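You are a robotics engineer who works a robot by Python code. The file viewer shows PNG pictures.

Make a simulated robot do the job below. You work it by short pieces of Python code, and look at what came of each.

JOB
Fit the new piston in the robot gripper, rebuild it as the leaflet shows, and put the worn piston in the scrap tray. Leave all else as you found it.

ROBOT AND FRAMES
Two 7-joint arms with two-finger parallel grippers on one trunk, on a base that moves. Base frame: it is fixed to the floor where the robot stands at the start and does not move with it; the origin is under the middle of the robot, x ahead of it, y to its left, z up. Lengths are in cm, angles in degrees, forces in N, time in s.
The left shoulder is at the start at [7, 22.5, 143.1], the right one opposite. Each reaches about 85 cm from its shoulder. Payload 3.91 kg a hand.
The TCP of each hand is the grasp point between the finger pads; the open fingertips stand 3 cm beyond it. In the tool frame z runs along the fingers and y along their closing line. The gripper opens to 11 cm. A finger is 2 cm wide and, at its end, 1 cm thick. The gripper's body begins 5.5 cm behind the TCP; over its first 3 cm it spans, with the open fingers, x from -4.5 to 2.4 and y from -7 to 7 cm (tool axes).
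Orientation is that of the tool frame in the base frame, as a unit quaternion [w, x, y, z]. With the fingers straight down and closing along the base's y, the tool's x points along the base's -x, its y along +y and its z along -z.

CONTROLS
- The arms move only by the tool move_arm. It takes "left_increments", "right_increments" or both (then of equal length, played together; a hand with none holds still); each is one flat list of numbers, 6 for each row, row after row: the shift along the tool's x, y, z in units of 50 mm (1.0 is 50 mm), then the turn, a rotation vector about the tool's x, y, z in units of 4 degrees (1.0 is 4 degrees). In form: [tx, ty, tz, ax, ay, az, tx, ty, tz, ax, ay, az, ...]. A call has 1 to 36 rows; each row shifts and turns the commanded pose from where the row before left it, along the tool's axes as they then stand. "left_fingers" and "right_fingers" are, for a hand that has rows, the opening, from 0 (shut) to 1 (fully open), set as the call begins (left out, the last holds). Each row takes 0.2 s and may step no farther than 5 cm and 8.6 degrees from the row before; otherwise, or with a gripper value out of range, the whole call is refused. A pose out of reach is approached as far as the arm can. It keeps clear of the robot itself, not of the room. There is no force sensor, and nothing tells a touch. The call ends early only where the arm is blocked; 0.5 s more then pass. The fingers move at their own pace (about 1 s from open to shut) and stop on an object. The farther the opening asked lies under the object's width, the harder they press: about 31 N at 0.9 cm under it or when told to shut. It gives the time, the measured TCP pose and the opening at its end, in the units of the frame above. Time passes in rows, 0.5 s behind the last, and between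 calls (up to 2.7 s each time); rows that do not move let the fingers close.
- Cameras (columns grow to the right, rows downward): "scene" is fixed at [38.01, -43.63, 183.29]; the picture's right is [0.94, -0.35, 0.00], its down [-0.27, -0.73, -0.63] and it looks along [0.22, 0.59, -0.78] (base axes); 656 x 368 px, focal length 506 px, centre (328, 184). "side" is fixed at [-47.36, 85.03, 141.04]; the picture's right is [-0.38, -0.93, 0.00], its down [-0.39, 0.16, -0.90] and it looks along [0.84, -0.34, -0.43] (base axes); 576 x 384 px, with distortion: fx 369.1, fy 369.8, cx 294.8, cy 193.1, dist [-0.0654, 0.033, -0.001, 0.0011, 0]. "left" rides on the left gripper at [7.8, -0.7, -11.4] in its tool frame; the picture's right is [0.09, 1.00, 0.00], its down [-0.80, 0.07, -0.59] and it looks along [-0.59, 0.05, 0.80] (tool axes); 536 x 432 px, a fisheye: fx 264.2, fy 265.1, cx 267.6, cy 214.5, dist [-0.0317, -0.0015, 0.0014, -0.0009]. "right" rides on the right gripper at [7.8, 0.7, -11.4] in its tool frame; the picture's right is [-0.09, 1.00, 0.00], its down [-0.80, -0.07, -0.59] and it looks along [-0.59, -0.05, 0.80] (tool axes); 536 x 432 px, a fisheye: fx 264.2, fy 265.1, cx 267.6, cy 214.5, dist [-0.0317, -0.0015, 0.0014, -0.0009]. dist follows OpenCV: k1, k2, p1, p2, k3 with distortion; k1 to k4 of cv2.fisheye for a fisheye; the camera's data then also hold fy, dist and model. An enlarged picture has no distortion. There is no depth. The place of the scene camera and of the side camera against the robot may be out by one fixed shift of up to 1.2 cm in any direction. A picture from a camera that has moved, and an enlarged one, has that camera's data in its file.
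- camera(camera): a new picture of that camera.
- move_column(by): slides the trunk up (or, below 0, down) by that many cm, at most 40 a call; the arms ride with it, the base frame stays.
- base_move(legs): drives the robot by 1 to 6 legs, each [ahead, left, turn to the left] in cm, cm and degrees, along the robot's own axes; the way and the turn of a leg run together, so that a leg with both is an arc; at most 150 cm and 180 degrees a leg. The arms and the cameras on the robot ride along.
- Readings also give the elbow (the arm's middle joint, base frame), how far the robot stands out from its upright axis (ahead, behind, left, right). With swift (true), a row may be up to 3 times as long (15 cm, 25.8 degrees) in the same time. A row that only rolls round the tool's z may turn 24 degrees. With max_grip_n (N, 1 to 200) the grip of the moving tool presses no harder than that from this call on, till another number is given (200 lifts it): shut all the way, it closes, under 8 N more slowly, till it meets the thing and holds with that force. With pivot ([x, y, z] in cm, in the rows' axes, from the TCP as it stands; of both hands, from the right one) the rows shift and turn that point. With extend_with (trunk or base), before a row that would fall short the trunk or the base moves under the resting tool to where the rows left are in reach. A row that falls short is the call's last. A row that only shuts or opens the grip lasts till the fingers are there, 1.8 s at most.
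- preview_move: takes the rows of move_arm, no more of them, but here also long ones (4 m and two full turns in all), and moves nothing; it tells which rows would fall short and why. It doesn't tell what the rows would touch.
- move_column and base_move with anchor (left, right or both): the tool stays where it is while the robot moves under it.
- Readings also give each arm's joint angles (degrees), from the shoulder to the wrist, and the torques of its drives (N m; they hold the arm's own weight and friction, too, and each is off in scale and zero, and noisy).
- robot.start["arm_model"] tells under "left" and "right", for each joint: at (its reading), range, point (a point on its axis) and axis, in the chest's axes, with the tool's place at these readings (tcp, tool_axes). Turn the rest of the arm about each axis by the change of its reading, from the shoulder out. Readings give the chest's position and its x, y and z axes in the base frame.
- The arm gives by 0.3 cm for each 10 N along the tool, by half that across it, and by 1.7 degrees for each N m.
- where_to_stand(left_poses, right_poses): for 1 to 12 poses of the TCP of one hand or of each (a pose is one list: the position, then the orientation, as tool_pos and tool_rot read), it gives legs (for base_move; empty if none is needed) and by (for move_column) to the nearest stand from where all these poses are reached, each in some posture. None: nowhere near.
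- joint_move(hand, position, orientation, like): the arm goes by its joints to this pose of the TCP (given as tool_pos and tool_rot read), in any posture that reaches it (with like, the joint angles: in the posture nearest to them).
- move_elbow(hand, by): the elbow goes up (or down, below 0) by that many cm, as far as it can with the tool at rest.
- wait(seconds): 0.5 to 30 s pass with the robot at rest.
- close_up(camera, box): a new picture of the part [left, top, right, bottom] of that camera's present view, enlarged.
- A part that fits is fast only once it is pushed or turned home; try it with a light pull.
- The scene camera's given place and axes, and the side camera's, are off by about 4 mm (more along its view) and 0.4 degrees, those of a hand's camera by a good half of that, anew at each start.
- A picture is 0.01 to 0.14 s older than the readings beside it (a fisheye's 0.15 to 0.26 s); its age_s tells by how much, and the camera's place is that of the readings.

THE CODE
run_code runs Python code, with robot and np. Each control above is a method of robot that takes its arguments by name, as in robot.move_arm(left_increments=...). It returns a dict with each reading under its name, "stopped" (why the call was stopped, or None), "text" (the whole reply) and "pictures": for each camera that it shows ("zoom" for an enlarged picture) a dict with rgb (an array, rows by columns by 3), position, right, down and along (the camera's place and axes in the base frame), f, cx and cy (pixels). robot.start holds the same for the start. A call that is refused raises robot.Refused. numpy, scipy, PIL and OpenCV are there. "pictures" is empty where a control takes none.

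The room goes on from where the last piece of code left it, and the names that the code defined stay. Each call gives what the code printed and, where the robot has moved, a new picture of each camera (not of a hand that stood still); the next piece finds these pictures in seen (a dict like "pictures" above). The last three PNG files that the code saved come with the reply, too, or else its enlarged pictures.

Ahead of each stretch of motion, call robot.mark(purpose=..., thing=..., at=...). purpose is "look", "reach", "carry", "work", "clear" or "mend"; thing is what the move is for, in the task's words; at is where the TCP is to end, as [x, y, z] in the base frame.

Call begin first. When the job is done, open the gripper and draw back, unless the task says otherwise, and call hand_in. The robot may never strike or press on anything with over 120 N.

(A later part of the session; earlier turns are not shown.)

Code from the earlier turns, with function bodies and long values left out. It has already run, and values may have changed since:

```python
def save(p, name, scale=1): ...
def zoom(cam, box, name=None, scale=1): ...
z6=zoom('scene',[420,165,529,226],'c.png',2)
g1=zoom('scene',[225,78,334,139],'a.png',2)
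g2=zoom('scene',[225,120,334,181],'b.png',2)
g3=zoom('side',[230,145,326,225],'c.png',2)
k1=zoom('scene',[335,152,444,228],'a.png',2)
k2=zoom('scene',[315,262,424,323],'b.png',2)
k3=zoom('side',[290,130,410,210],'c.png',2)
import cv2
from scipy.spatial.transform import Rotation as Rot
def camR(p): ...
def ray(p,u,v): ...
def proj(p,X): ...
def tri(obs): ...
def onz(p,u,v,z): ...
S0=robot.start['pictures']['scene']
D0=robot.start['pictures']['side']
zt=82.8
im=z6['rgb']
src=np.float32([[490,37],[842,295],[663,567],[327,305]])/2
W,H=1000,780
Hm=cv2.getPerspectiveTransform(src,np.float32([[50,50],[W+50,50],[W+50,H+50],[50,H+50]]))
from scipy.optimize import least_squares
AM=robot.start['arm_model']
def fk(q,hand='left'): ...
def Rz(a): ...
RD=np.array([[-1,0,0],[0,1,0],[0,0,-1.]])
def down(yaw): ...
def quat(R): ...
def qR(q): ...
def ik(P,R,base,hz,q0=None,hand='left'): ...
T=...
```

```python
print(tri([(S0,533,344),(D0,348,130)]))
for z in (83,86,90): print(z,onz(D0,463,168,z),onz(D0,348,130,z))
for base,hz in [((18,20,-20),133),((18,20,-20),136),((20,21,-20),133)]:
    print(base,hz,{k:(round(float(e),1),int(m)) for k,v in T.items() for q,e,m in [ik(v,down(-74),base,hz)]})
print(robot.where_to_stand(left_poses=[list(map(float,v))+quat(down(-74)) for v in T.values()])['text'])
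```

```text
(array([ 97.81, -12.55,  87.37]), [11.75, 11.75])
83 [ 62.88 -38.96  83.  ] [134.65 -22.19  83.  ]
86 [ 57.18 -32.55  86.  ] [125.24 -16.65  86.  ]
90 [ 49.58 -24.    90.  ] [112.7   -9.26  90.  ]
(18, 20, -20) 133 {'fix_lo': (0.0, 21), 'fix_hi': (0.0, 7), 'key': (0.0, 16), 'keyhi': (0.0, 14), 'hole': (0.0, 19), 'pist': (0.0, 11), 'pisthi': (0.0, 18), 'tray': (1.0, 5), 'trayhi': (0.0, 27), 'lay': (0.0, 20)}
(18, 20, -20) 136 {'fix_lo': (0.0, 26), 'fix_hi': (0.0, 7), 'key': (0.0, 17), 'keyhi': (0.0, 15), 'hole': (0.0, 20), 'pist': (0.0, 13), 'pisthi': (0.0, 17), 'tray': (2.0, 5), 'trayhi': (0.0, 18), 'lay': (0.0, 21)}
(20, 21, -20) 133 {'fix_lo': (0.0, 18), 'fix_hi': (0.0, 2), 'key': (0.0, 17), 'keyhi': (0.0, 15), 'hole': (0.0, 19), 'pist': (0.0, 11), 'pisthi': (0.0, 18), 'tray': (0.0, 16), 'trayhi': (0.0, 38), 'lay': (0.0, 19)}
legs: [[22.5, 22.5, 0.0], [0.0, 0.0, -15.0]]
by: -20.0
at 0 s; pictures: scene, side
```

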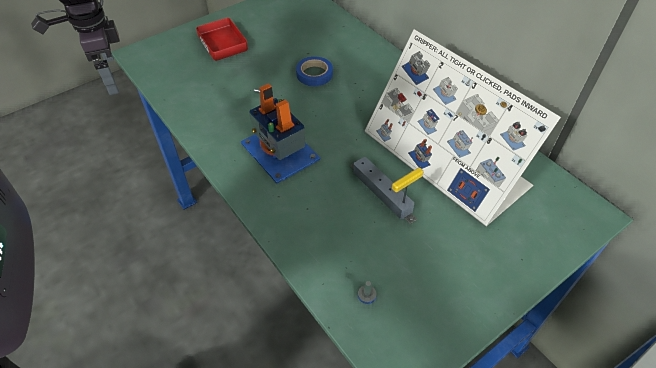

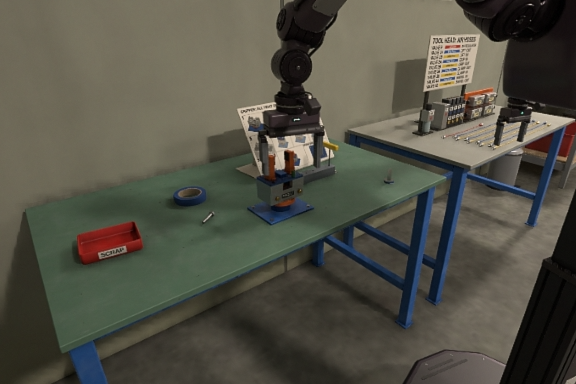

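```python
LOG=[]
robot.mark(purpose='reach',thing='robot gripper',at=[60,66,113])
a,l,_=Rz(10)@np.array([18.5,20.5,0])
r=robot.base_move(legs=[[float(a),float(l),-20]]); print(r['text'])
r=robot.move_column(by=-12,anchor='left'); print(r['text'])
```

```text
t: 2.5
left_tool_pos: [59.81, 66.8, 112.96]
left_tool_rot: [-0.002, 0.173, 0.985, -0.001]
left_grip_width: 10.97
left_joint angles: [29.0, 122.3, -65.5, 110.7, -50.9, 15.8, 91.1]
left_joint torques: [1.39, 13.93, 5.0, -1.4, 0.06, 0.05, -0.09]
left_elbow: [35.52, 66.65, 156.29]
right_tool_pos: [46.37, -27.78, 102.46]
right_tool_rot: [-0.002, 0.172, 0.985, -0.001]
right_grip_width: 11.01
right_joint angles: [60.8, 67.9, -79.9, 97.0, -74.2, -12.6, 116.4]
right_joint torques: [11.52, 6.17, 7.06, 0.72, 0.05, -0.09, 0.06]
right_elbow: [18.81, -32.12, 137.08]
trunk travel left (down, up): [-92.6, 1.4]
robot x, y, heading: [18.42, 20.65, -19.7]
stands out: [49.0, 26.5, 64.4, 56.2]
chest position: [18.76, 20.83, 143.12]
chest axes: [[0.9403, -0.3403, -0.0033], [0.3403, 0.9403, -0.0014], [0.0036, 0.0002, 1.0]]
t: 5.0
left_tool_pos: [59.66, 66.69, 113.02]
left_tool_rot: [-0.001, 0.173, 0.985, -0.001]
left_grip_width: 10.97
left_joint angles: [30.7, 134.6, -52.7, 112.8, -62.9, 29.3, 88.9]
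left_joint torques: [0.2, 11.92, 6.25, -3.89, -0.03, -0.02, 0.0]
left_elbow: [31.65, 63.66, 149.23]
right_tool_pos: [46.25, -27.9, 90.49]
right_tool_rot: [-0.001, 0.172, 0.985, -0.001]
right_grip_width: 11.01
right_joint angles: [59.7, 67.6, -78.7, 96.6, -74.3, -13.0, 116.0]
right_joint torques: [10.99, 5.05, 7.2, 0.74, 0.11, 0.03, 0.01]
right_elbow: [19.16, -32.25, 124.97]
trunk travel left (down, up): [-80.6, 13.4]
robot x, y, heading: [18.41, 20.65, -19.7]
stands out: [49.0, 26.5, 64.3, 56.3]
chest position: [18.69, 20.74, 131.35]
chest axes: [[0.9403, -0.3404, -0.0024], [0.3404, 0.9403, -0.0005], [0.0024, -0.0004, 1.0]]
at 5 s; pictures: scene, right, left, side
```

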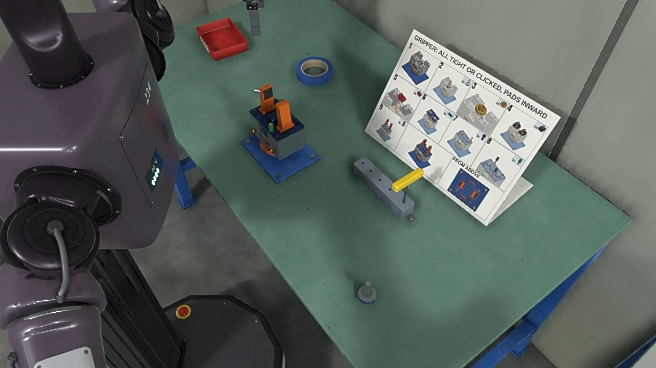

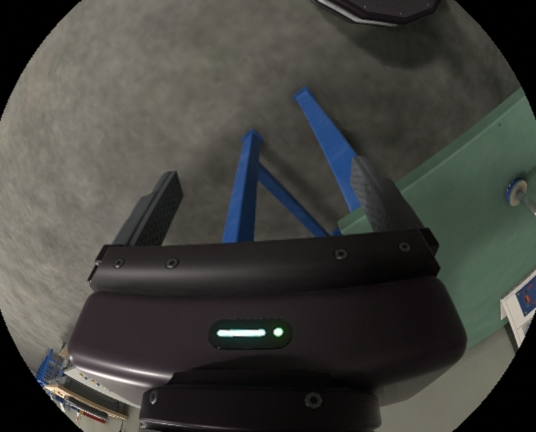

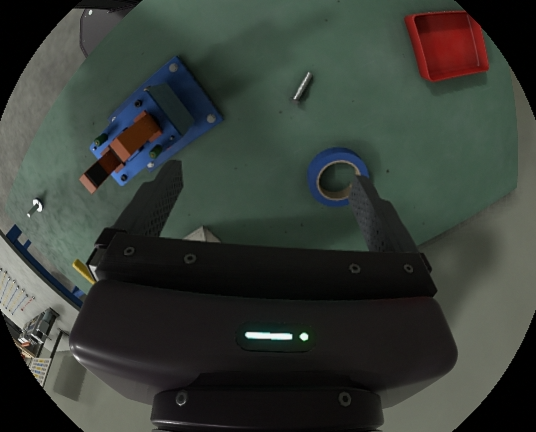

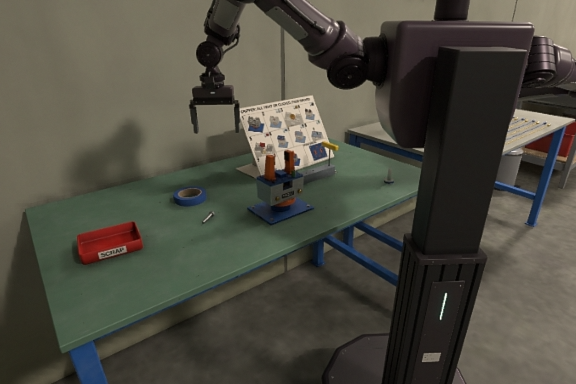

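```python
LAST=r
def zoom(cam, box, name=None, scale=1, n=1):
    ims=[]
    for i in range(n):
        r = robot.close_up(camera=cam, box=[float(b) for b in box]); p = r['pictures']['zoom']; ims.append(p['rgb'].astype(np.float32))
    p=dict(p); p['rgb']=np.clip(np.mean(ims,0)+.5,0,255).astype(np.uint8); p['cam']=cam; p['step']=len(LOG)
    if name: save(p,name,scale)
    return p
h0=zoom('left',[70,45,250,190],'a.png',2,n=3)
print({k:v for k,v in h0.items() if k!='rgb'})
s0=zoom('side',[232,148,328,212],'b.png',2,n=3)
hf=zoom('left',[90,130,430,280],'c.png',2,n=3)
print({k:v for k,v in hf.items() if k!='rgb'})
print(seen['left']['position'], LAST['left_tool_pos'],LAST['left_tool_rot'])
```

```text
{'position': array([ 52.31,  68.58, 124.44]), 'right': array([ 0.26,  0.97, -0.  ]), 'down': array([ 0.78, -0.21,  0.59]), 'along': array([ 0.57, -0.15, -0.81]), 'f': 459.6, 'cx': 566.6, 'cy': 531.5, 'age_s': 0.163, 'cam': 'left', 'step': 0}
{'position': array([ 52.31,  68.58, 124.44]), 'right': array([ 0.26,  0.97, -0.  ]), 'down': array([ 0.78, -0.21,  0.59]), 'along': array([ 0.57, -0.15, -0.81]), 'f': 333.3, 'cx': 284.9, 'cy': 284.1, 'age_s': 0.163, 'cam': 'left', 'step': 0}
[ 52.31  68.58 124.44] [59.66, 66.69, 113.02] [-0.001, 0.173, 0.985, -0.001]
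at 5 s; pictures: a.png, b.png, c.png
```

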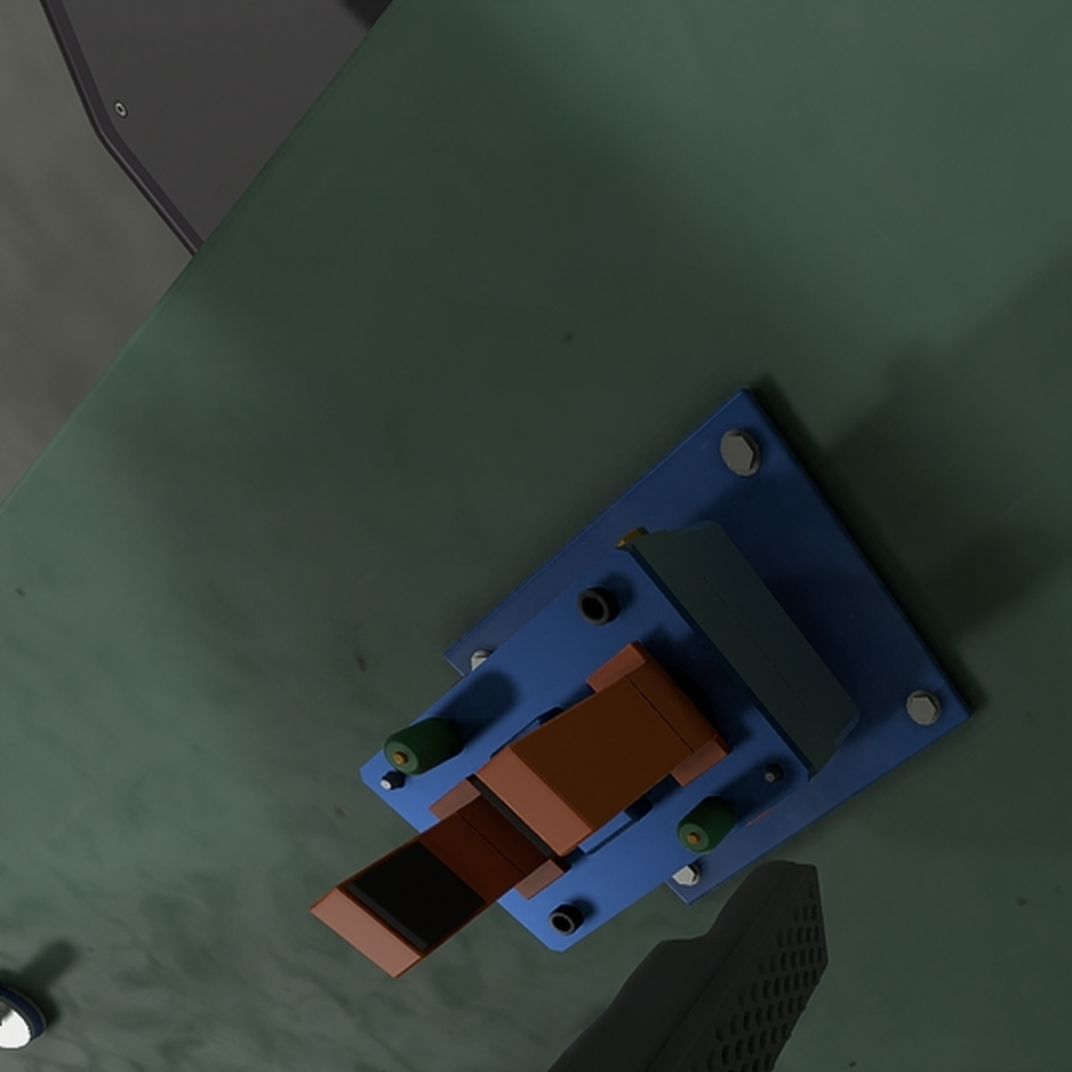

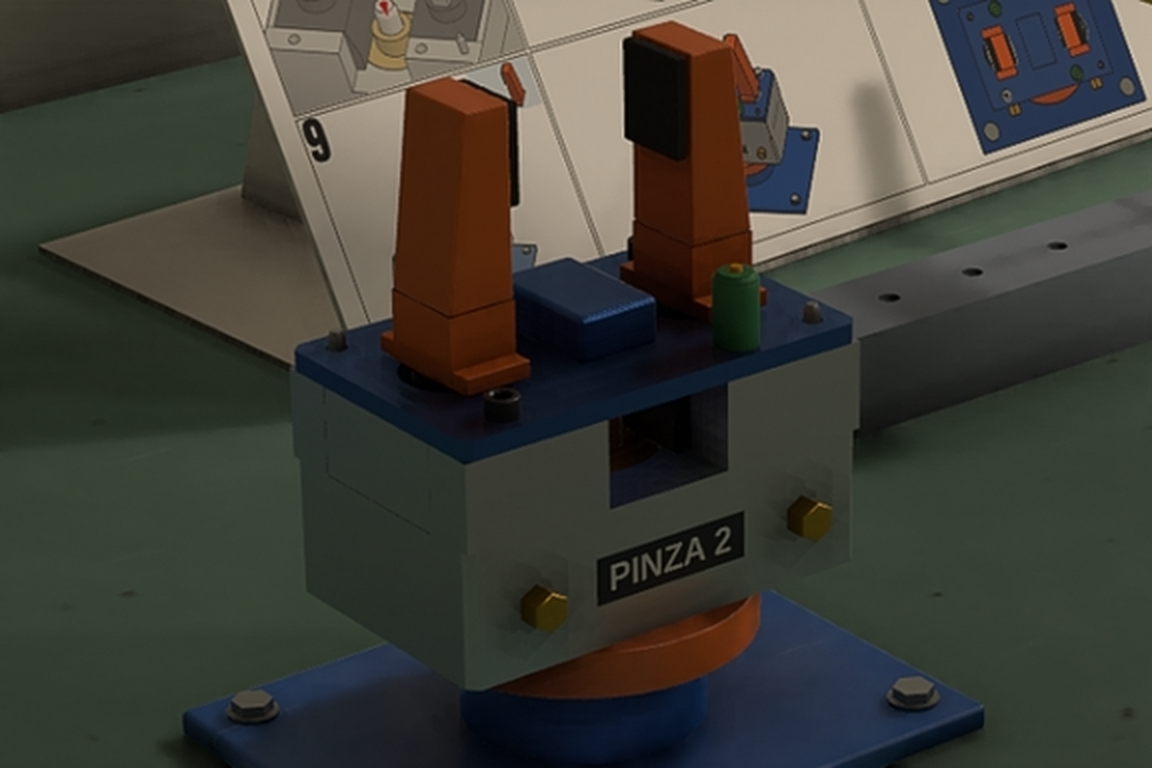

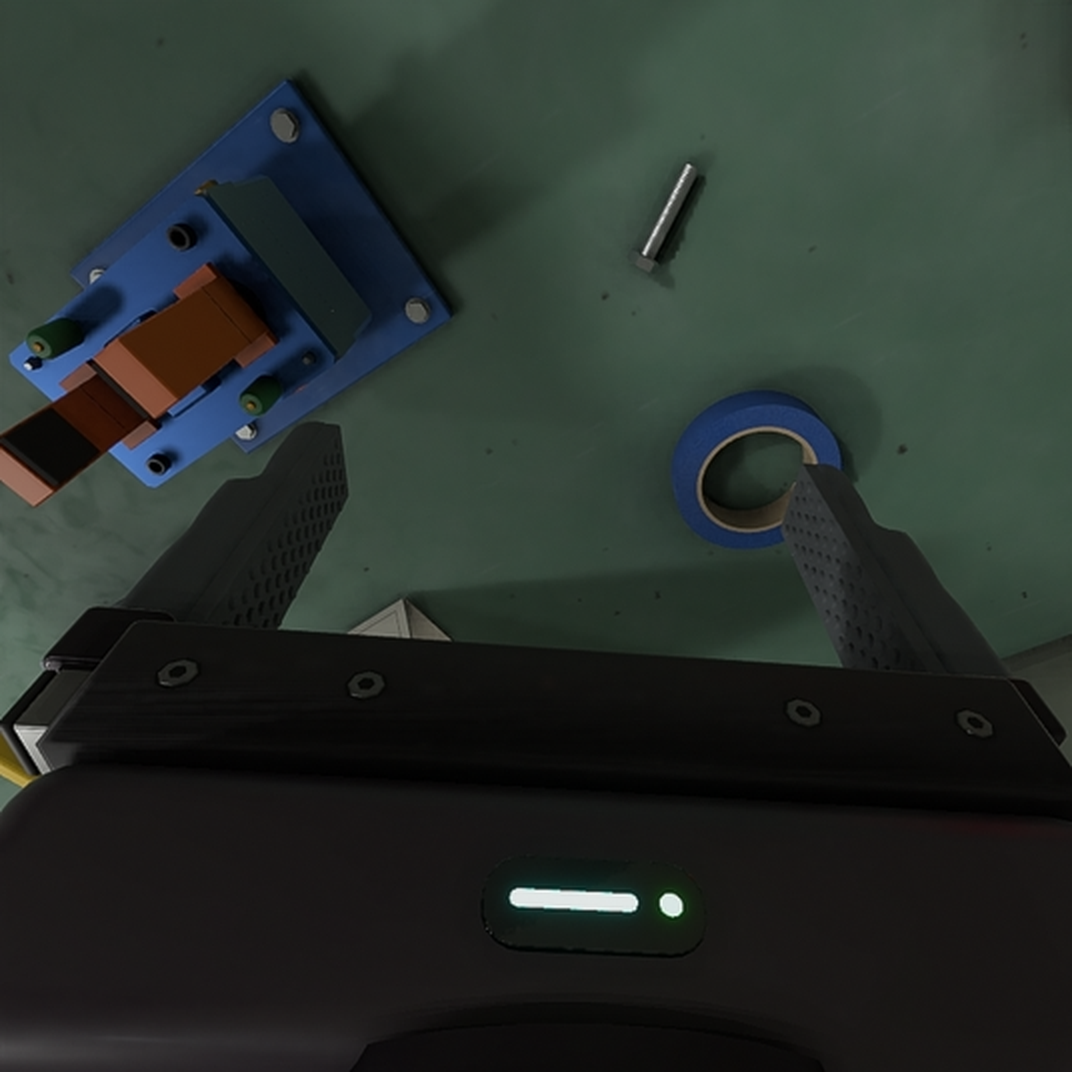

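```python
# nominal hand-camera mount from the readings
def hand_mount(r,p):
    R=qR(r['left_tool_rot']); return R.T@(p['position']-np.array(r['left_tool_pos'])), camR(p)@R
m0=hand_mount(robot.start,robot.start['pictures']['left']); m1=hand_mount(LAST,h0)
np.set_printoptions(precision=4); print(m0,m1); np.set_printoptions(precision=2)
P0=dict(fx=57.85,fy=47.8,fz=95.0,yaw=16.,sx=3.27,sy=4.81,sh=.5,gx=3.3,gy=2.89,gh=2.3,px=3.25,py=5.6,ph=.5,bx=5.5,by=7.5,bz=-11.1,ox=1.35,oy1=2.95,oy2=4.4,oh=7.7,cx=4.1,cy=6.6)
def feat(P,n):
    s=dict(A=(-1,1),B=(1,-1),C=(-1,-1),D=(1,1))
    k,c=n.split('_'); a,b=s[c]
    v={'screw':(P['sx'],P['sy'],P['sh']),'green':(P['gx'],P['gy'],P['gh']),'pin':(P['px'],P['py'],P['ph']),'bolt':(P['bx'],P['by'],P['bz']),
       'oi':(P['ox'],P['oy1'],P['oh']),'oo':(P['ox'],P['oy2'],P['oh'])}[k]
    return np.array([P['fx'],P['fy'],P['fz']])+Rz(P['yaw'])@np.array([a*v[0],b*v[1],v[2]])
for p in (g1,g2,k1,k2): p['cam']='scene'
for p in (g3,k3): p['cam']='side'
OBS=[]
def add(p,d,sc=2):
    for n,(u,v) in d.items(): OBS.append((p,n,u/sc,v/sc))
add(g1,dict(screw_A=(363,402),screw_B=(877,528),green_C=(550,553),green_D=(667,265),pin_C=(633,690),pin_D=(602,262),oi_C=(615,314),oo_C=(653,351),oo_B=(765,297),oi_B=(724,261),oo_A=(416,117),oo_D=(523,67),oi_D=(560,103)))
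add(g2,dict(bolt_A=(274,252),bolt_C=(638,657),bolt_B=(1057,428)))
add(g3,dict(bolt_A=(517,709),bolt_C=(866,579),bolt_D=(336,589)))
add(s0,dict(screw_A=(502,396),green_C=(736,266),pin_C=(811,303),pin_D=(336,333),bolt_D=(252,699),bolt_C=(912,685),oo_A=(464,114),oo_D=(406,89),oi_A=(508,102),oo_C=(725,43),oo_B=(673,21)))
add(h0,dict(screw_A=(594,606),screw_B=(563,921),green_C=(399,759),green_D=(693,839),pin_C=(386,782),pin_D=(770,776),bolt_A=(738,453),bolt_D=(922,708),oo_A=(509,747),oo_D=(593,830),oi_D=(562,857),oi_A=(474,774),oo_C=(309,910),oo_B=(398,979)))
def corr(p,c):
    q=dict(p); R=camR(p)
    q['position']=np.array(p['position'])+R.T@c[:3]
    R2=Rot.from_rotvec(np.radians(c[3:6])).as_matrix().T@R
    q['right'],q['down'],q['along']=R2
    return q
keys=list(P0)
def unpack(x):
    P=dict(zip(keys,x)); n=len(keys)
    return P,dict(scene=x[n:n+6],side=x[n+6:n+12],left=x[n+12:n+18])
def res(x):
    P,C=unpack(x); o=[]
    for p,n,u,v in OBS: o+=list((proj(corr(p,C[p['cam']]),feat(P,n))[0]-[u,v])/0.7)
    for k in ('scene','side'): o+=list(C[k][:3]/0.8)+list(C[k][3:]/0.4)
    o+=list(C['left'][:3]/0.2)+list(C['left'][3:]/0.2)
    o+=[(P['sh']-.5)/.01,P['cx']-4.1,P['cy']-6.6]
    return np.array(o)
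s=least_squares(res,np.r_[list(P0.values()),np.zeros(18)]); PF,CF=unpack(s.x)
print({k:round(float(v),2) for k,v in PF.items()},CF,np.sqrt(np.mean(s.fun**2)))
print(np.abs(s.fun).max())
```

```text
(array([  7.7843,  -0.6275, -11.5232]), array([[ 0.0877,  0.9962, -0.    ],
       [-0.8001,  0.0704, -0.5957],
       [-0.5934,  0.0523,  0.8032]])) (array([  7.5727,  -0.7541, -11.406 ]), array([[ 0.0892,  0.996 , -0.0016],
       [-0.8013,  0.0708, -0.5943],
       [-0.5918,  0.0543,  0.8043]]))
{'fx': 57.79, 'fy': 47.77, 'fz': 93.69, 'yaw': 16.62, 'sx': 3.26, 'sy': 4.83, 'sh': 0.5, 'gx': 3.34, 'gy': 2.91, 'gh': 2.2, 'px': 3.28, 'py': 5.61, 'ph': 0.38, 'bx': 5.52, 'by': 7.54, 'bz': -11.11, 'ox': 1.3, 'oy1': 2.99, 'oy2': 4.36, 'oh': 7.61, 'cx': 4.1, 'cy': 6.6} {'scene': array([ 0.27,  0.77,  0.05, -0.24, -0.15,  0.13]), 'side': array([-0.01,  0.59,  0.57, -0.23, -0.08,  0.1 ]), 'left': array([ 0.04,  0.02, -0.08, -0.02, -0.13, -0.06])} 0.6769102297371858
3.0459032636046657
at 5 s; pictures: none, as the robot has not moved
```

```python
from scipy.spatial.transform import Slerp
MP=np.array([7.75,-0.68,-11.43]); 
_a=Rot.from_matrix(np.array([m0[1],m1[1]])).mean(); MR=_a.as_matrix()   # camR = MR @ R_tool.T
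def tool_from_cam(p):
    R=Rot.from_matrix(camR(p).T@MR).as_matrix(); return np.array(p['position'])-R@MP, R
CMD=[np.array([59.73,66.74,113.0]),Rot.from_matrix(np.array([tool_from_cam(h0)[1],qR(LAST['left_tool_rot'])])).mean().as_matrix()]
def FX(X,Y,Z): return np.array([PF['fx'],PF['fy'],PF['fz']])+Rz(PF['yaw'])@np.array([X,Y,Z],float)
def toF(p): return Rz(PF['yaw']).T@(np.array(p)-np.array([PF['fx'],PF['fy'],PF['fz']]))
def RF(d=0): return down(PF['yaw']-90+d)
def to_rows(poses,start=None):
    p,R=start or CMD; out=[]
    for p2,R2 in poses:
        out+=list(R.T@(p2-p)/5)+list(np.degrees(Rot.from_matrix(R.T@R2).as_rotvec())/4); p,R=p2,R2
    return [float(v) for v in out]
def plan(wps,v=18.,w=36.,blend=3.,acc=45.,vend=None):
    """poses every 0.2 s along a polyline with rounded corners; wps: (p,R) or (p,R,speed on the way to it)"""
    P=[CMD[0]]+[np.array(a[0],float) for a in wps]; Rs=[CMD[1]]+[a[1] for a in wps]; V=[a[2] if len(a)>2 else v for a in wps]
    ds=0.02; pts=[];rv=[];vv=[]
    for i in range(len(wps)):
        ang=np.degrees(Rot.from_matrix(Rs[i].T@Rs[i+1]).magnitude()); L=max(np.linalg.norm(P[i+1]-P[i]),ang*V[i]/w,ds)
        n=int(np.ceil(L/ds)); t=np.arange(1,n+1)/n
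        pts.append(P[i]+t[:,None]*(P[i+1]-P[i])); rv.append(i+t); vv.append(np.full(n,V[i]))
    cuts=np.cumsum([len(a) for a in pts]); lens=[len(a) for a in pts]
    pts=np.vstack([P[0]]+pts); rv=np.concatenate([[0]]+rv); vv=np.concatenate([[V[0]]]+vv)
    for j,c in enumerate(cuts[:-1]):
        b=blend[j] if isinstance(blend,(list,tuple)) else blend
        k=int(min(b/ds,lens[j]*.5,lens[j+1]*.5))
        if k>1:
            t=np.linspace(0,1,2*k+1)[:,None]; a,m,e=pts[c-k].copy(),pts[c].copy(),pts[c+k].copy()
            pts[c-k:c+k+1]=(1-t)**2*a+2*t*(1-t)*m+t**2*e
    vv=vv.astype(float); vv[0]=vv[-1]=0
    for i in range(1,len(vv)): vv[i]=min(vv[i],np.sqrt(vv[i-1]**2+2*acc*ds))
    for i in range(len(vv)-2,-1,-1): vv[i]=min(vv[i],np.sqrt(vv[i+1]**2+2*acc*.6*ds))
    tt=np.r_[0,np.cumsum(ds/np.maximum((vv[1:]+vv[:-1])/2,.5))]
    n=max(1,int(np.ceil(tt[-1]/.2-1e-6))); ts=np.arange(1,n+1)/n*tt[-1]
    sl=Slerp(np.arange(len(Rs)),Rot.from_matrix(np.array(Rs)))
    return [(np.array([np.interp(t,tt,pts[:,k]) for k in range(3)]),sl(min(np.interp(t,tt,rv),len(Rs)-1)).as_matrix()) for t in ts]
def report(r):
    cam=r['pictures'].get('left') or robot.camera(camera='left')['pictures']['left']
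    pc,Rc=tool_from_cam(cam); pr=np.array(r['left_tool_pos'])
    LOG.append(dict(cmd=(CMD[0].copy(),CMD[1].copy()),r={k:v for k,v in r.items() if k!='pictures'},cam={k:v for k,v in cam.items() if k!='rgb'},pc=pc,Rc=Rc))
    B=Rz(PF['yaw']).T
    print(f"#{len(LOG)} t={r['t']} cmdF={toF(CMD[0])} dRead={B@(pr-CMD[0])} dCam={B@(pc-CMD[0])} dRot={B@np.degrees(Rot.from_matrix(Rc@CMD[1].T).as_rotvec())} w={r['left_grip_width']} q={np.round(r['left_joint angles']).astype(int)} tq={np.array(r['left_joint torques'])} cz={r['chest position'][2]}", ('STOPPED: '+str(r['stopped'])) if r['stopped'] else '')
def run(poses,width=None,grip=None,**kw):
    global LAST
    assert len(poses)<=36,len(poses)
    a=dict(left_increments=to_rows(poses),**kw)
    if width is not None: a['left_fingers']=float(np.clip(width/11,0,1))
    if grip is not None: a['max_grip_n']=grip
    r=robot.move_arm(**a); LAST=r
    CMD[0],CMD[1]=poses[-1][0].copy(),poses[-1][1].copy()
    report(r)
    if r['stopped']: print(r['text']); raise RuntimeError('stopped')
    return r
def go(wps,width=None,grip=None,ext=None,**kw):
    return run(plan(wps,**kw),width,grip,**({'extend_with':ext} if ext else {}))
def hold(width=None,grip=None,n=1): return run([(CMD[0],CMD[1])]*n,width,grip)
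def mark(purpose,thing,at): robot.mark(purpose=purpose,thing=thing,at=[round(float(v),1) for v in at])
tgt=FX(0,3.8,7.6+3+2.5)
ps=plan([(tgt,RF())]); print(len(ps)); print(robot.preview_move(left_increments=to_rows(ps))['text'])
mark('reach','left orange finger',tgt)
r=go([(tgt,RF())],width=4.6); print(r['text'])
```

```text
11
every row is in reach
#1 t=8.2 cmdF=[ 0.   3.8 13.1] dRead=[0.06 0.04 0.05] dCam=[ 0.02 -0.21 -0.03] dRot=[0.11 0.08 0.05] w=4.57 q=[ 26 128 -43 138 -58  14  66] tq=[ 2.31 10.2   4.17 -1.35  0.06 -0.05 -0.06] cz=131.34 
t: 8.2
left_tool_pos: [56.75, 51.47, 106.84]
left_tool_rot: [-0.001, 0.597, 0.802, 0.001]
left_grip_width: 4.57
left_joint angles: [26.4, 127.9, -43.4, 137.8, -57.8, 14.4, 66.1]
left_joint torques: [2.31, 10.2, 4.17, -1.35, 0.06, -0.05, -0.06]
left_elbow: [34.87, 64.67, 147.61]
right_tool_pos: [46.23, -27.93, 90.45]
right_tool_rot: [-0.001, 0.172, 0.985, 0.0]
right_grip_width: 11.01
right_joint angles: [59.7, 67.6, -78.7, 96.6, -74.2, -13.0, 116.0]
right_joint torques: [11.9, 5.64, 7.47, 0.64, -0.07, 0.07, -0.03]
right_elbow: [19.16, -32.25, 124.97]
left joints allow a turn about the tool's z of: [240.0, -110.0]
trunk travel left (down, up): [-80.6, 13.4]
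robot x, y, heading: [18.41, 20.65, -19.7]
stands out: [49.0, 26.5, 54.5, 56.3]
chest position: [18.69, 20.69, 131.34]
chest axes: [[0.9403, -0.3404, -0.0026], [0.3404, 0.9403, -0.0001], [0.0024, -0.0008, 1.0]]
at 8 s; pictures: scene, left, side
```

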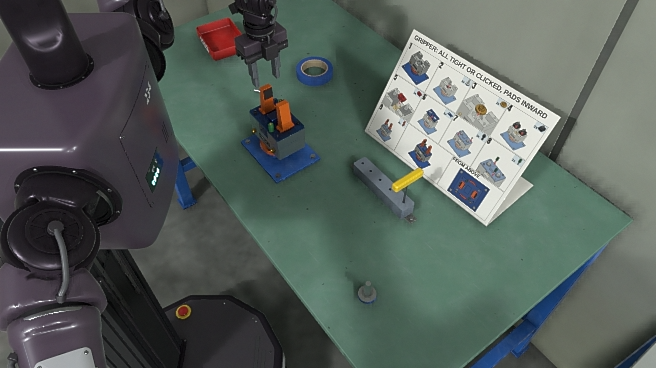

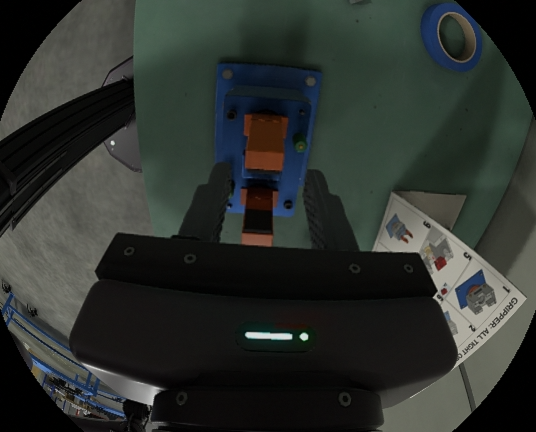

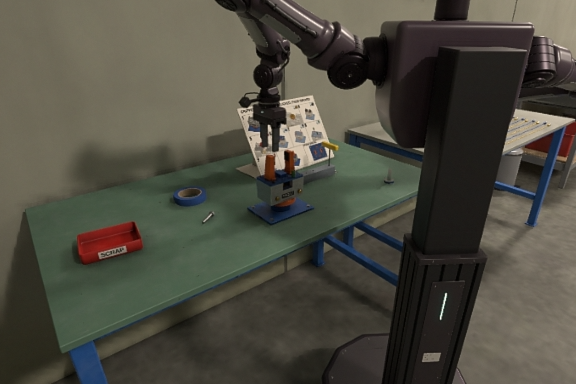

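```python
h1=zoom('left',[178,55,358,235],'a.png',2,n=3)
s1=zoom('scene',[215,52,324,113],'b.png',2,n=3)
d1=zoom('side',[228,112,324,176],'c.png',2,n=3)
print({k:v for k,v in h1.items() if k!='rgb'})
```

```text
{'position': array([ 53.93,  58.43, 118.21]), 'right': array([ 0.93,  0.37, -0.  ]), 'down': array([ 0.3 , -0.75,  0.59]), 'along': array([ 0.22, -0.55, -0.81]), 'f': 642.4, 'cx': 266.5, 'cy': 478.4, 'age_s': 0.193, 'cam': 'left', 'step': 1}
at 8 s; pictures: a.png, b.png, c.png
```

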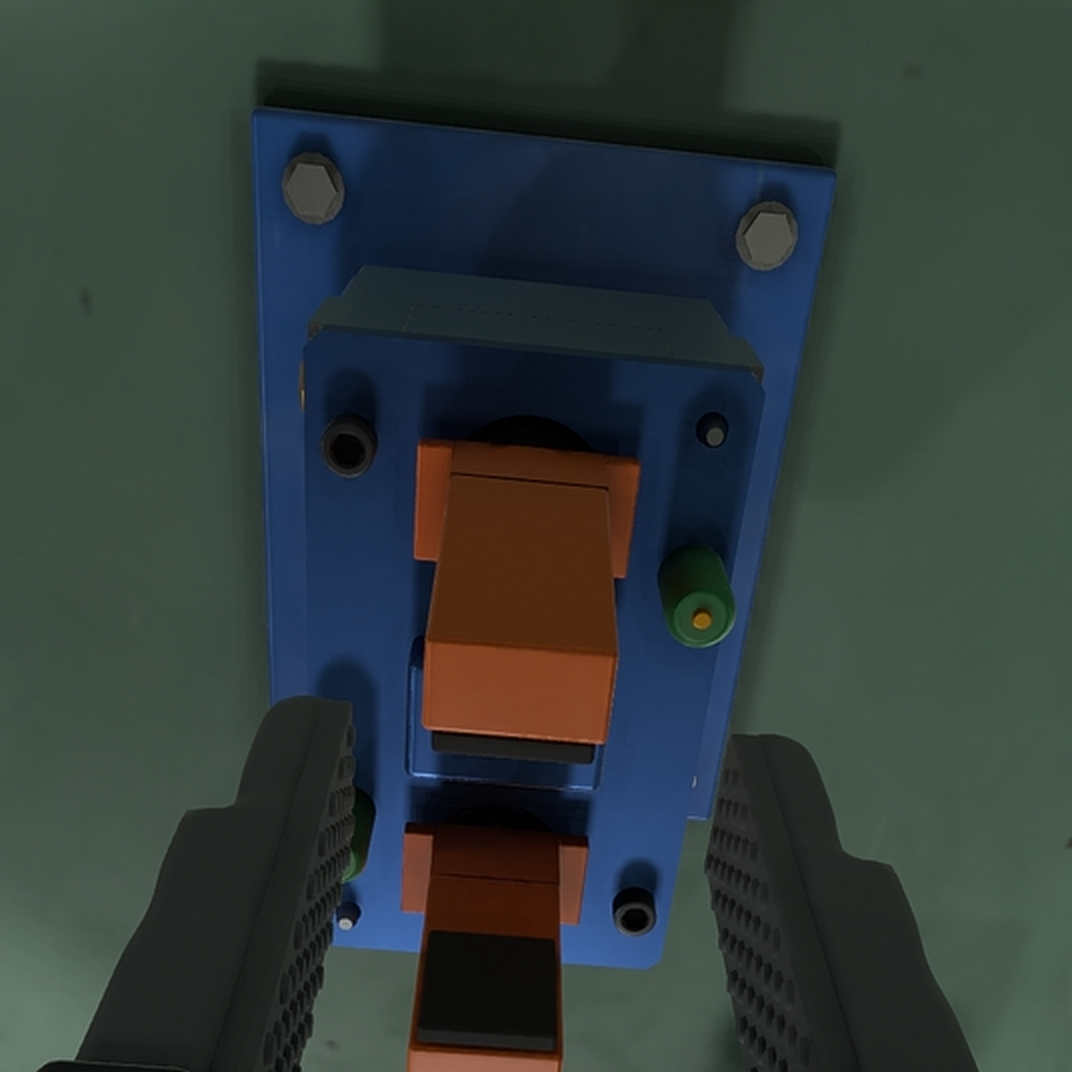

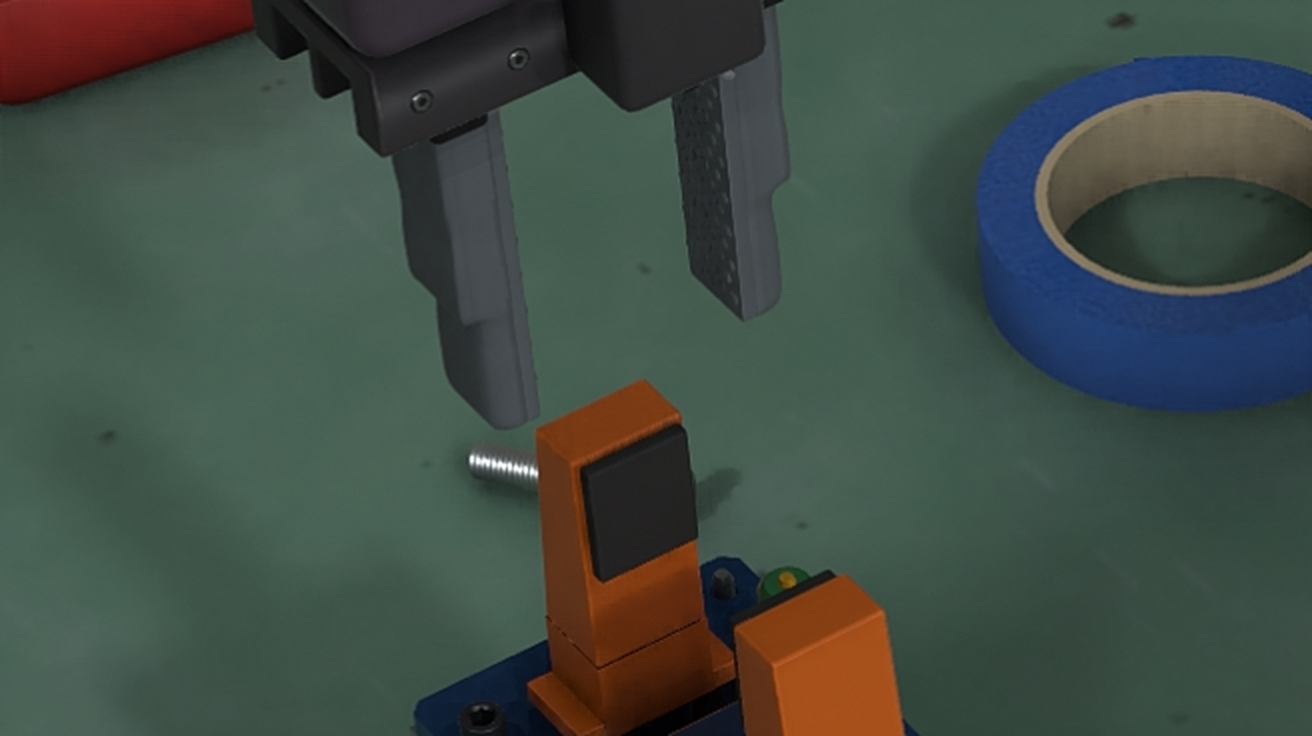

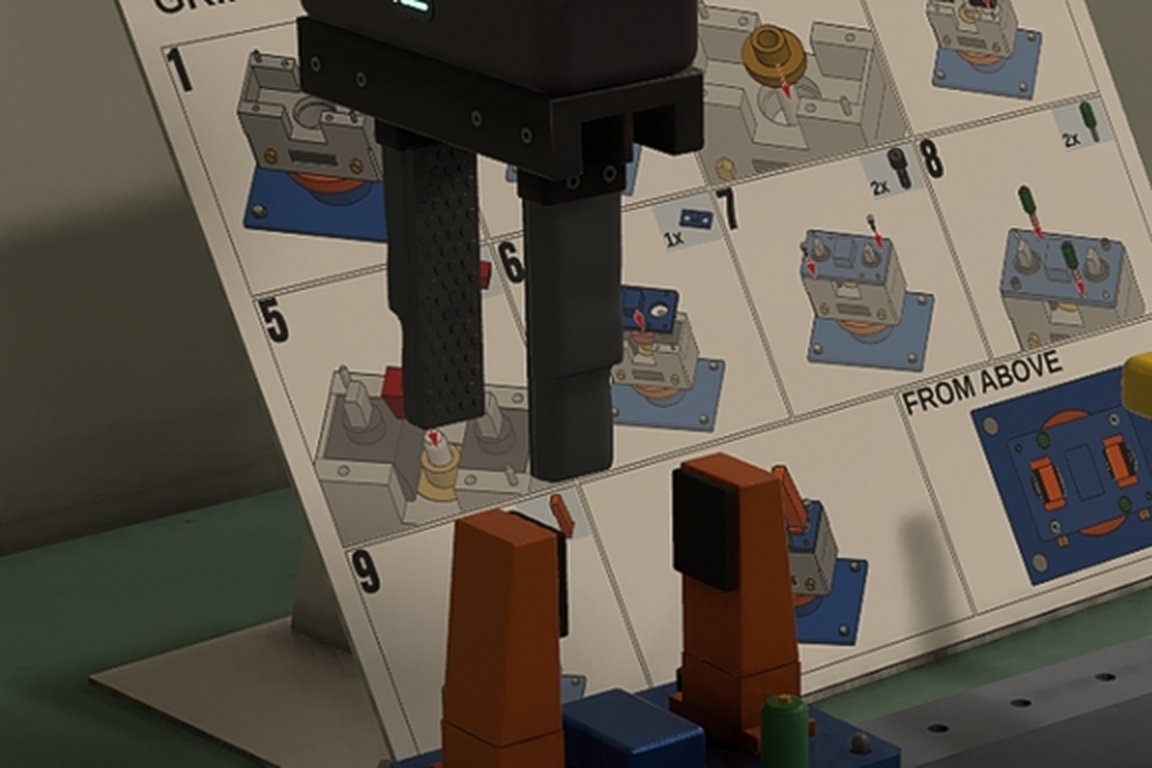

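```python
POSE={0:(np.array([59.73,66.74,113.0]),Rot.from_matrix(np.array([tool_from_cam(h0)[1],qR([-0.001,0.173,0.985,-0.001])])).mean().as_matrix(),10.97)}
def pose_of(step):
    if step in POSE: return POSE[step]
    L=LOG[step-1]; return L['cmd'][0],L['cmd'][1],L['r']['left_grip_width']
add(h1,dict(screw_A=(347,451),screw_B=(634,917),green_D=(701,620),pin_C=(345,923),pin_D=(714,436),bolt_A=(312,191),bolt_D=(768,238),oo_A=(425,641),oo_D=(618,655),oi_D=(607,743),oi_A=(422,725)))
add(h1,{'tip+-':(350,702),'tip++':(733,735),'tip-+':(706,860)})
add(hf,{'tip+-':(340,425),'tip++':(803,464),'tip--':(349,492),'tip-+':(781,528)})
add(s1,{'tip-+':(743,321),'tip++':(692,272),'tip--':(538,414),'oo_A':(537,430),'oo_D':(645,380),'oi_D':(682,415)})
add(d1,{'tip++':(424,429),'tip-+':(484,417),'oo_A':(515,545),'oo_D':(457,519),'oo_C':(776,474),'oo_B':(723,453)})
P0.update(PF); P0.update(tx=0.95,tz=3.0,tw=0.0)
def mounted(p,tp,tR,c):
    q=dict(p); q['position']=tp+tR@MP; q['right'],q['down'],q['along']=MR@tR.T
    return corr(q,c)
def solve():
    global PF,CF,HP,keys
    keys=list(P0); n=len(keys); steps=sorted({o[0]['step'] for o in OBS if o[0]['cam']=='left' or o[1].startswith('tip')})
    def un(x):
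        P=dict(zip(keys,x)); C=dict(scene=x[n:n+6],side=x[n+6:n+12],left=x[n+12:n+18]); H={}
        for i,s in enumerate(steps):
            d=x[n+18+6*i:n+24+6*i]; p,R,w=pose_of(s); H[s]=(p+d[:3],Rot.from_rotvec(np.radians(d[3:])).as_matrix()@R,w,d)
        return P,C,H
    def res(x):
        P,C,H=un(x); o=[]; cams={}
        for p,nm,u,v in OBS:
            if id(p) not in cams: cams[id(p)]=mounted(p,*H[p['step']][:2],C['left']) if p['cam']=='left' else corr(p,C[p['cam']])
            if nm.startswith('tip'):
                tp,tR,w,_=H[p['step']]; X=tp+tR@np.array([P['tx']*(1 if nm[3]=='+' else -1),(w/2+P['tw'])*(1 if nm[4]=='+' else -1),P['tz']]); sg=1.5
            else: X=feat(P,nm); sg=.7
            o+=list((proj(cams[id(p)],X)[0]-[u,v])/sg)
        for k in ('scene','side'): o+=list(C[k][:3]/0.8)+list(C[k][3:]/0.4)
        o+=list(C['left'][:3]/0.25)+list(C['left'][3:]/0.3)
        for s in steps: o+=list(H[s][3][:3]/0.05)+list(H[s][3][3:]/0.12)
        o+=[(P['sh']-.5)/.01,P['cx']-4.1,P['cy']-6.6,(P['tz']-3)/.03]
        return np.array(o)
    s=least_squares(res,np.r_[list(P0.values()),np.zeros(18+6*len(steps))],loss='soft_l1',f_scale=2); PF,CF,HP=un(s.x)
    print({k:round(float(v),2) for k,v in PF.items()},CF,np.sqrt(np.mean(s.fun**2)))
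    print({k:v[3] for k,v in HP.items()})
    for i,o in enumerate(OBS):
        if abs(s.fun[2*i:2*i+2]).max()>2.2: print(o[0]['cam'],o[0].get('step'),o[1],s.fun[2*i:2*i+2])
solve()
print(toF(HP[1][0]))
```

```text
{'fx': 57.42, 'fy': 48.08, 'fz': 94.1, 'yaw': 16.64, 'sx': 3.24, 'sy': 4.79, 'sh': 0.5, 'gx': 3.31, 'gy': 2.9, 'gh': 2.19, 'px': 3.26, 'py': 5.59, 'ph': 0.39, 'bx': 5.49, 'by': 7.49, 'bz': -11.03, 'ox': 1.3, 'oy1': 3.0, 'oy2': 4.34, 'oh': 7.57, 'cx': 4.1, 'cy': 6.6, 'tx': 0.93, 'tz': 3.0, 'tw': 0.11} {'scene': array([-0.09,  0.47,  0.53, -0.16, -0.23,  0.08]), 'side': array([-0.17,  0.58,  0.66, -0.13, -0.09,  0.04]), 'left': array([-0.  , -0.07, -0.35,  0.11, -0.15, -0.18])} 0.7382494712608986
{0: array([-0.01,  0.01,  0.02, -0.01, -0.07, -0.04]), 1: array([ 0.01, -0.01, -0.02,  0.07,  0.05,  0.01])}
side 0 oo_C [3.79 1.11]
side 1 oo_B [-2.61 -0.83]
[ 0.28  3.38 12.67]
at 8 s; pictures: none, as the robot has not moved
```

```python
tgt=FX(0,4.0,6.0)
mark('reach','left orange finger',tgt)
go([(FX(0,4.0,11.2),RF()),(tgt,RF())],v=10)
r=hold(width=0)
h2=zoom('left',[178,95,358,275],'a.png',2,n=3)
```

```text
#2 t=9.5 cmdF=[-0.  4.  6.] dRead=[-0.16 -0.16  0.14] dCam=[-0.15 -0.02  0.09] dRot=[ 0.04  0.22 -0.03] w=4.57 q=[ 21 120 -52 134 -52   2  63] tq=[ 2.13 11.52  4.77 -0.39  0.02 -0.13  0.01] cz=131.34 
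#3 t=10.6 cmdF=[-0.  4.  6.] dRead=[-0.05 -0.11  0.2 ] dCam=[ 0.04 -0.06  0.29] dRot=[ 0.01  0.02 -0.08] w=2.61 q=[ 21 120 -52 134 -52   2  63] tq=[ 1.61 11.41  3.46  0.19 -0.35 -0.02 -0.11] cz=131.35
at 11 s; pictures: scene, left, side, a.png
```

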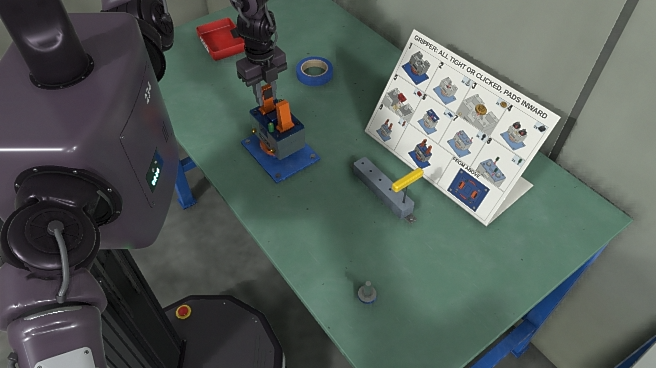

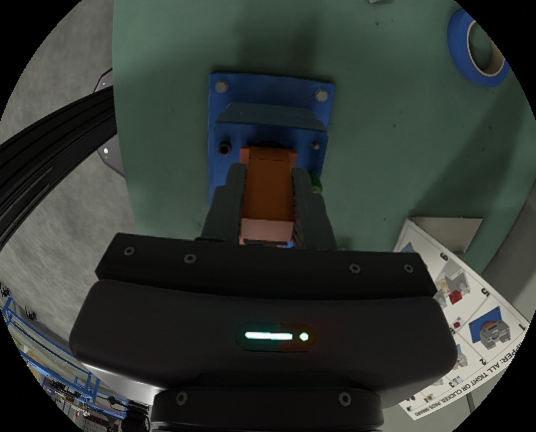

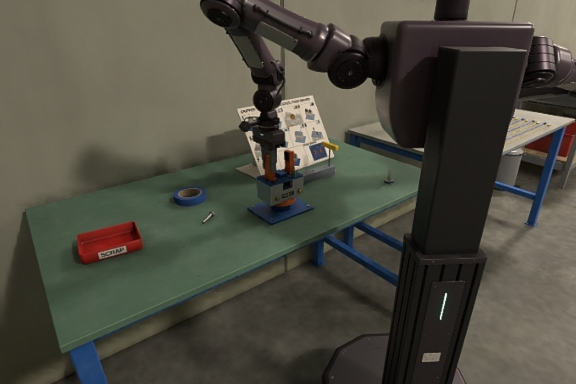

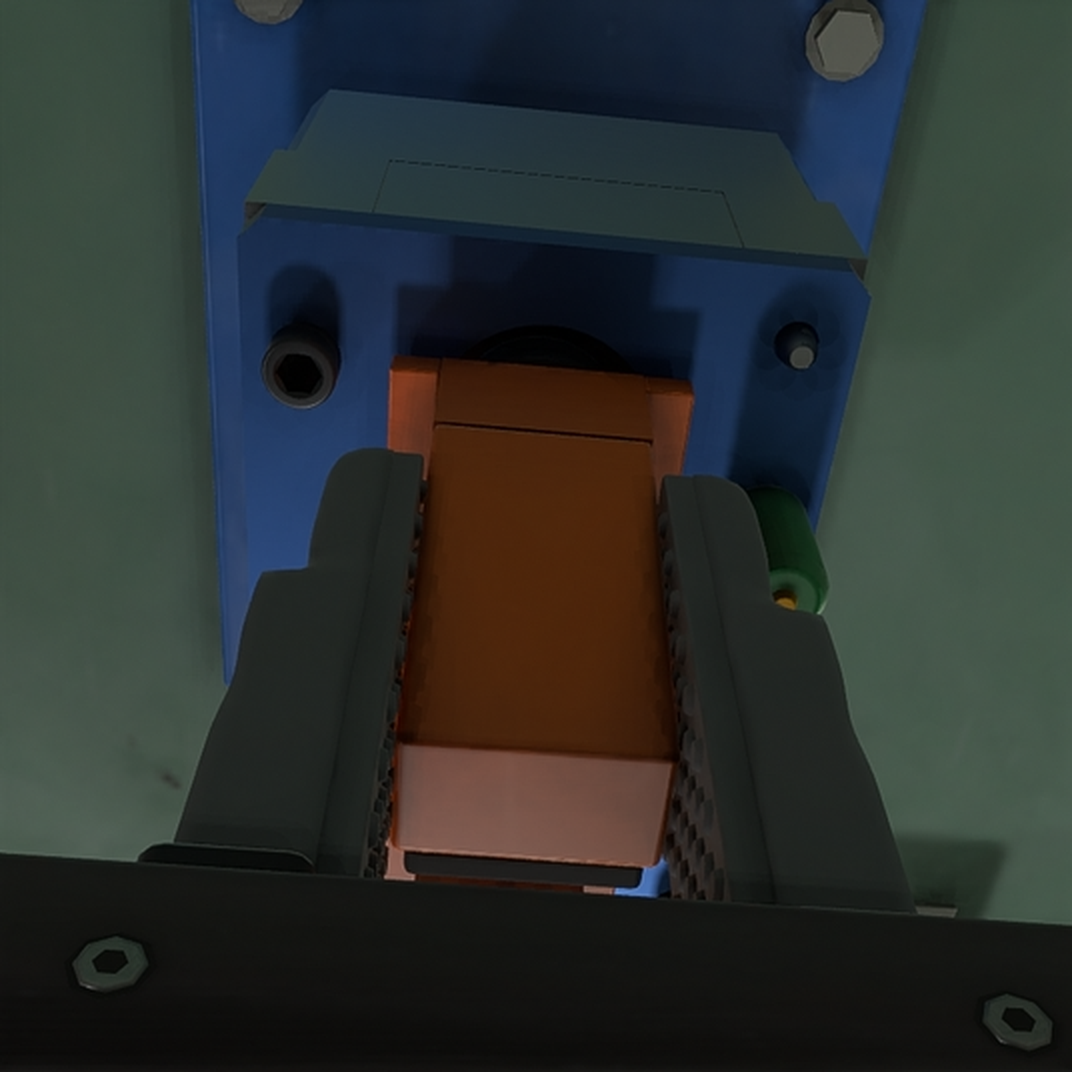

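```python
add(h2,dict(screw_A=(298,374),pin_D=(801,357),bolt_D=(844,45),oo_A=(398,741),oo_D=(674,760),oi_D=(659,866),oi_A=(392,846)))
add(h2,{'tip+-':(423,455),'tip++':(663,477)})
SEAT={}
SEAT['fingerL']=dict(cmd=(CMD[0].copy(),CMD[1].copy()),h=h2,s=zoom('scene',[225,78,334,139],n=2),d=zoom('side',[232,138,328,202],n=2))
tgt=CMD[0]+[0,0,1.2]
mark('work','left orange finger',tgt)
r=go([(tgt,RF())],v=2.5)
h3=zoom('left',[178,95,358,275],'a.png',1,n=1)
d3=zoom('side',[232,138,328,202],'b.png',1)
```

```text
#4 t=11.7 cmdF=[-0.   4.   7.2] dRead=[0.   0.01 0.06] dCam=[ 0.12 -0.01  0.05] dRot=[ 0.21  0.19 -0.06] w=2.61 q=[ 22 122 -50 135 -53   4  64] tq=[ 2.63 11.11  4.42 -0.87  0.13 -0.01 -0.03] cz=131.35
at 12 s; pictures: scene, left, side, a.png, b.png
```

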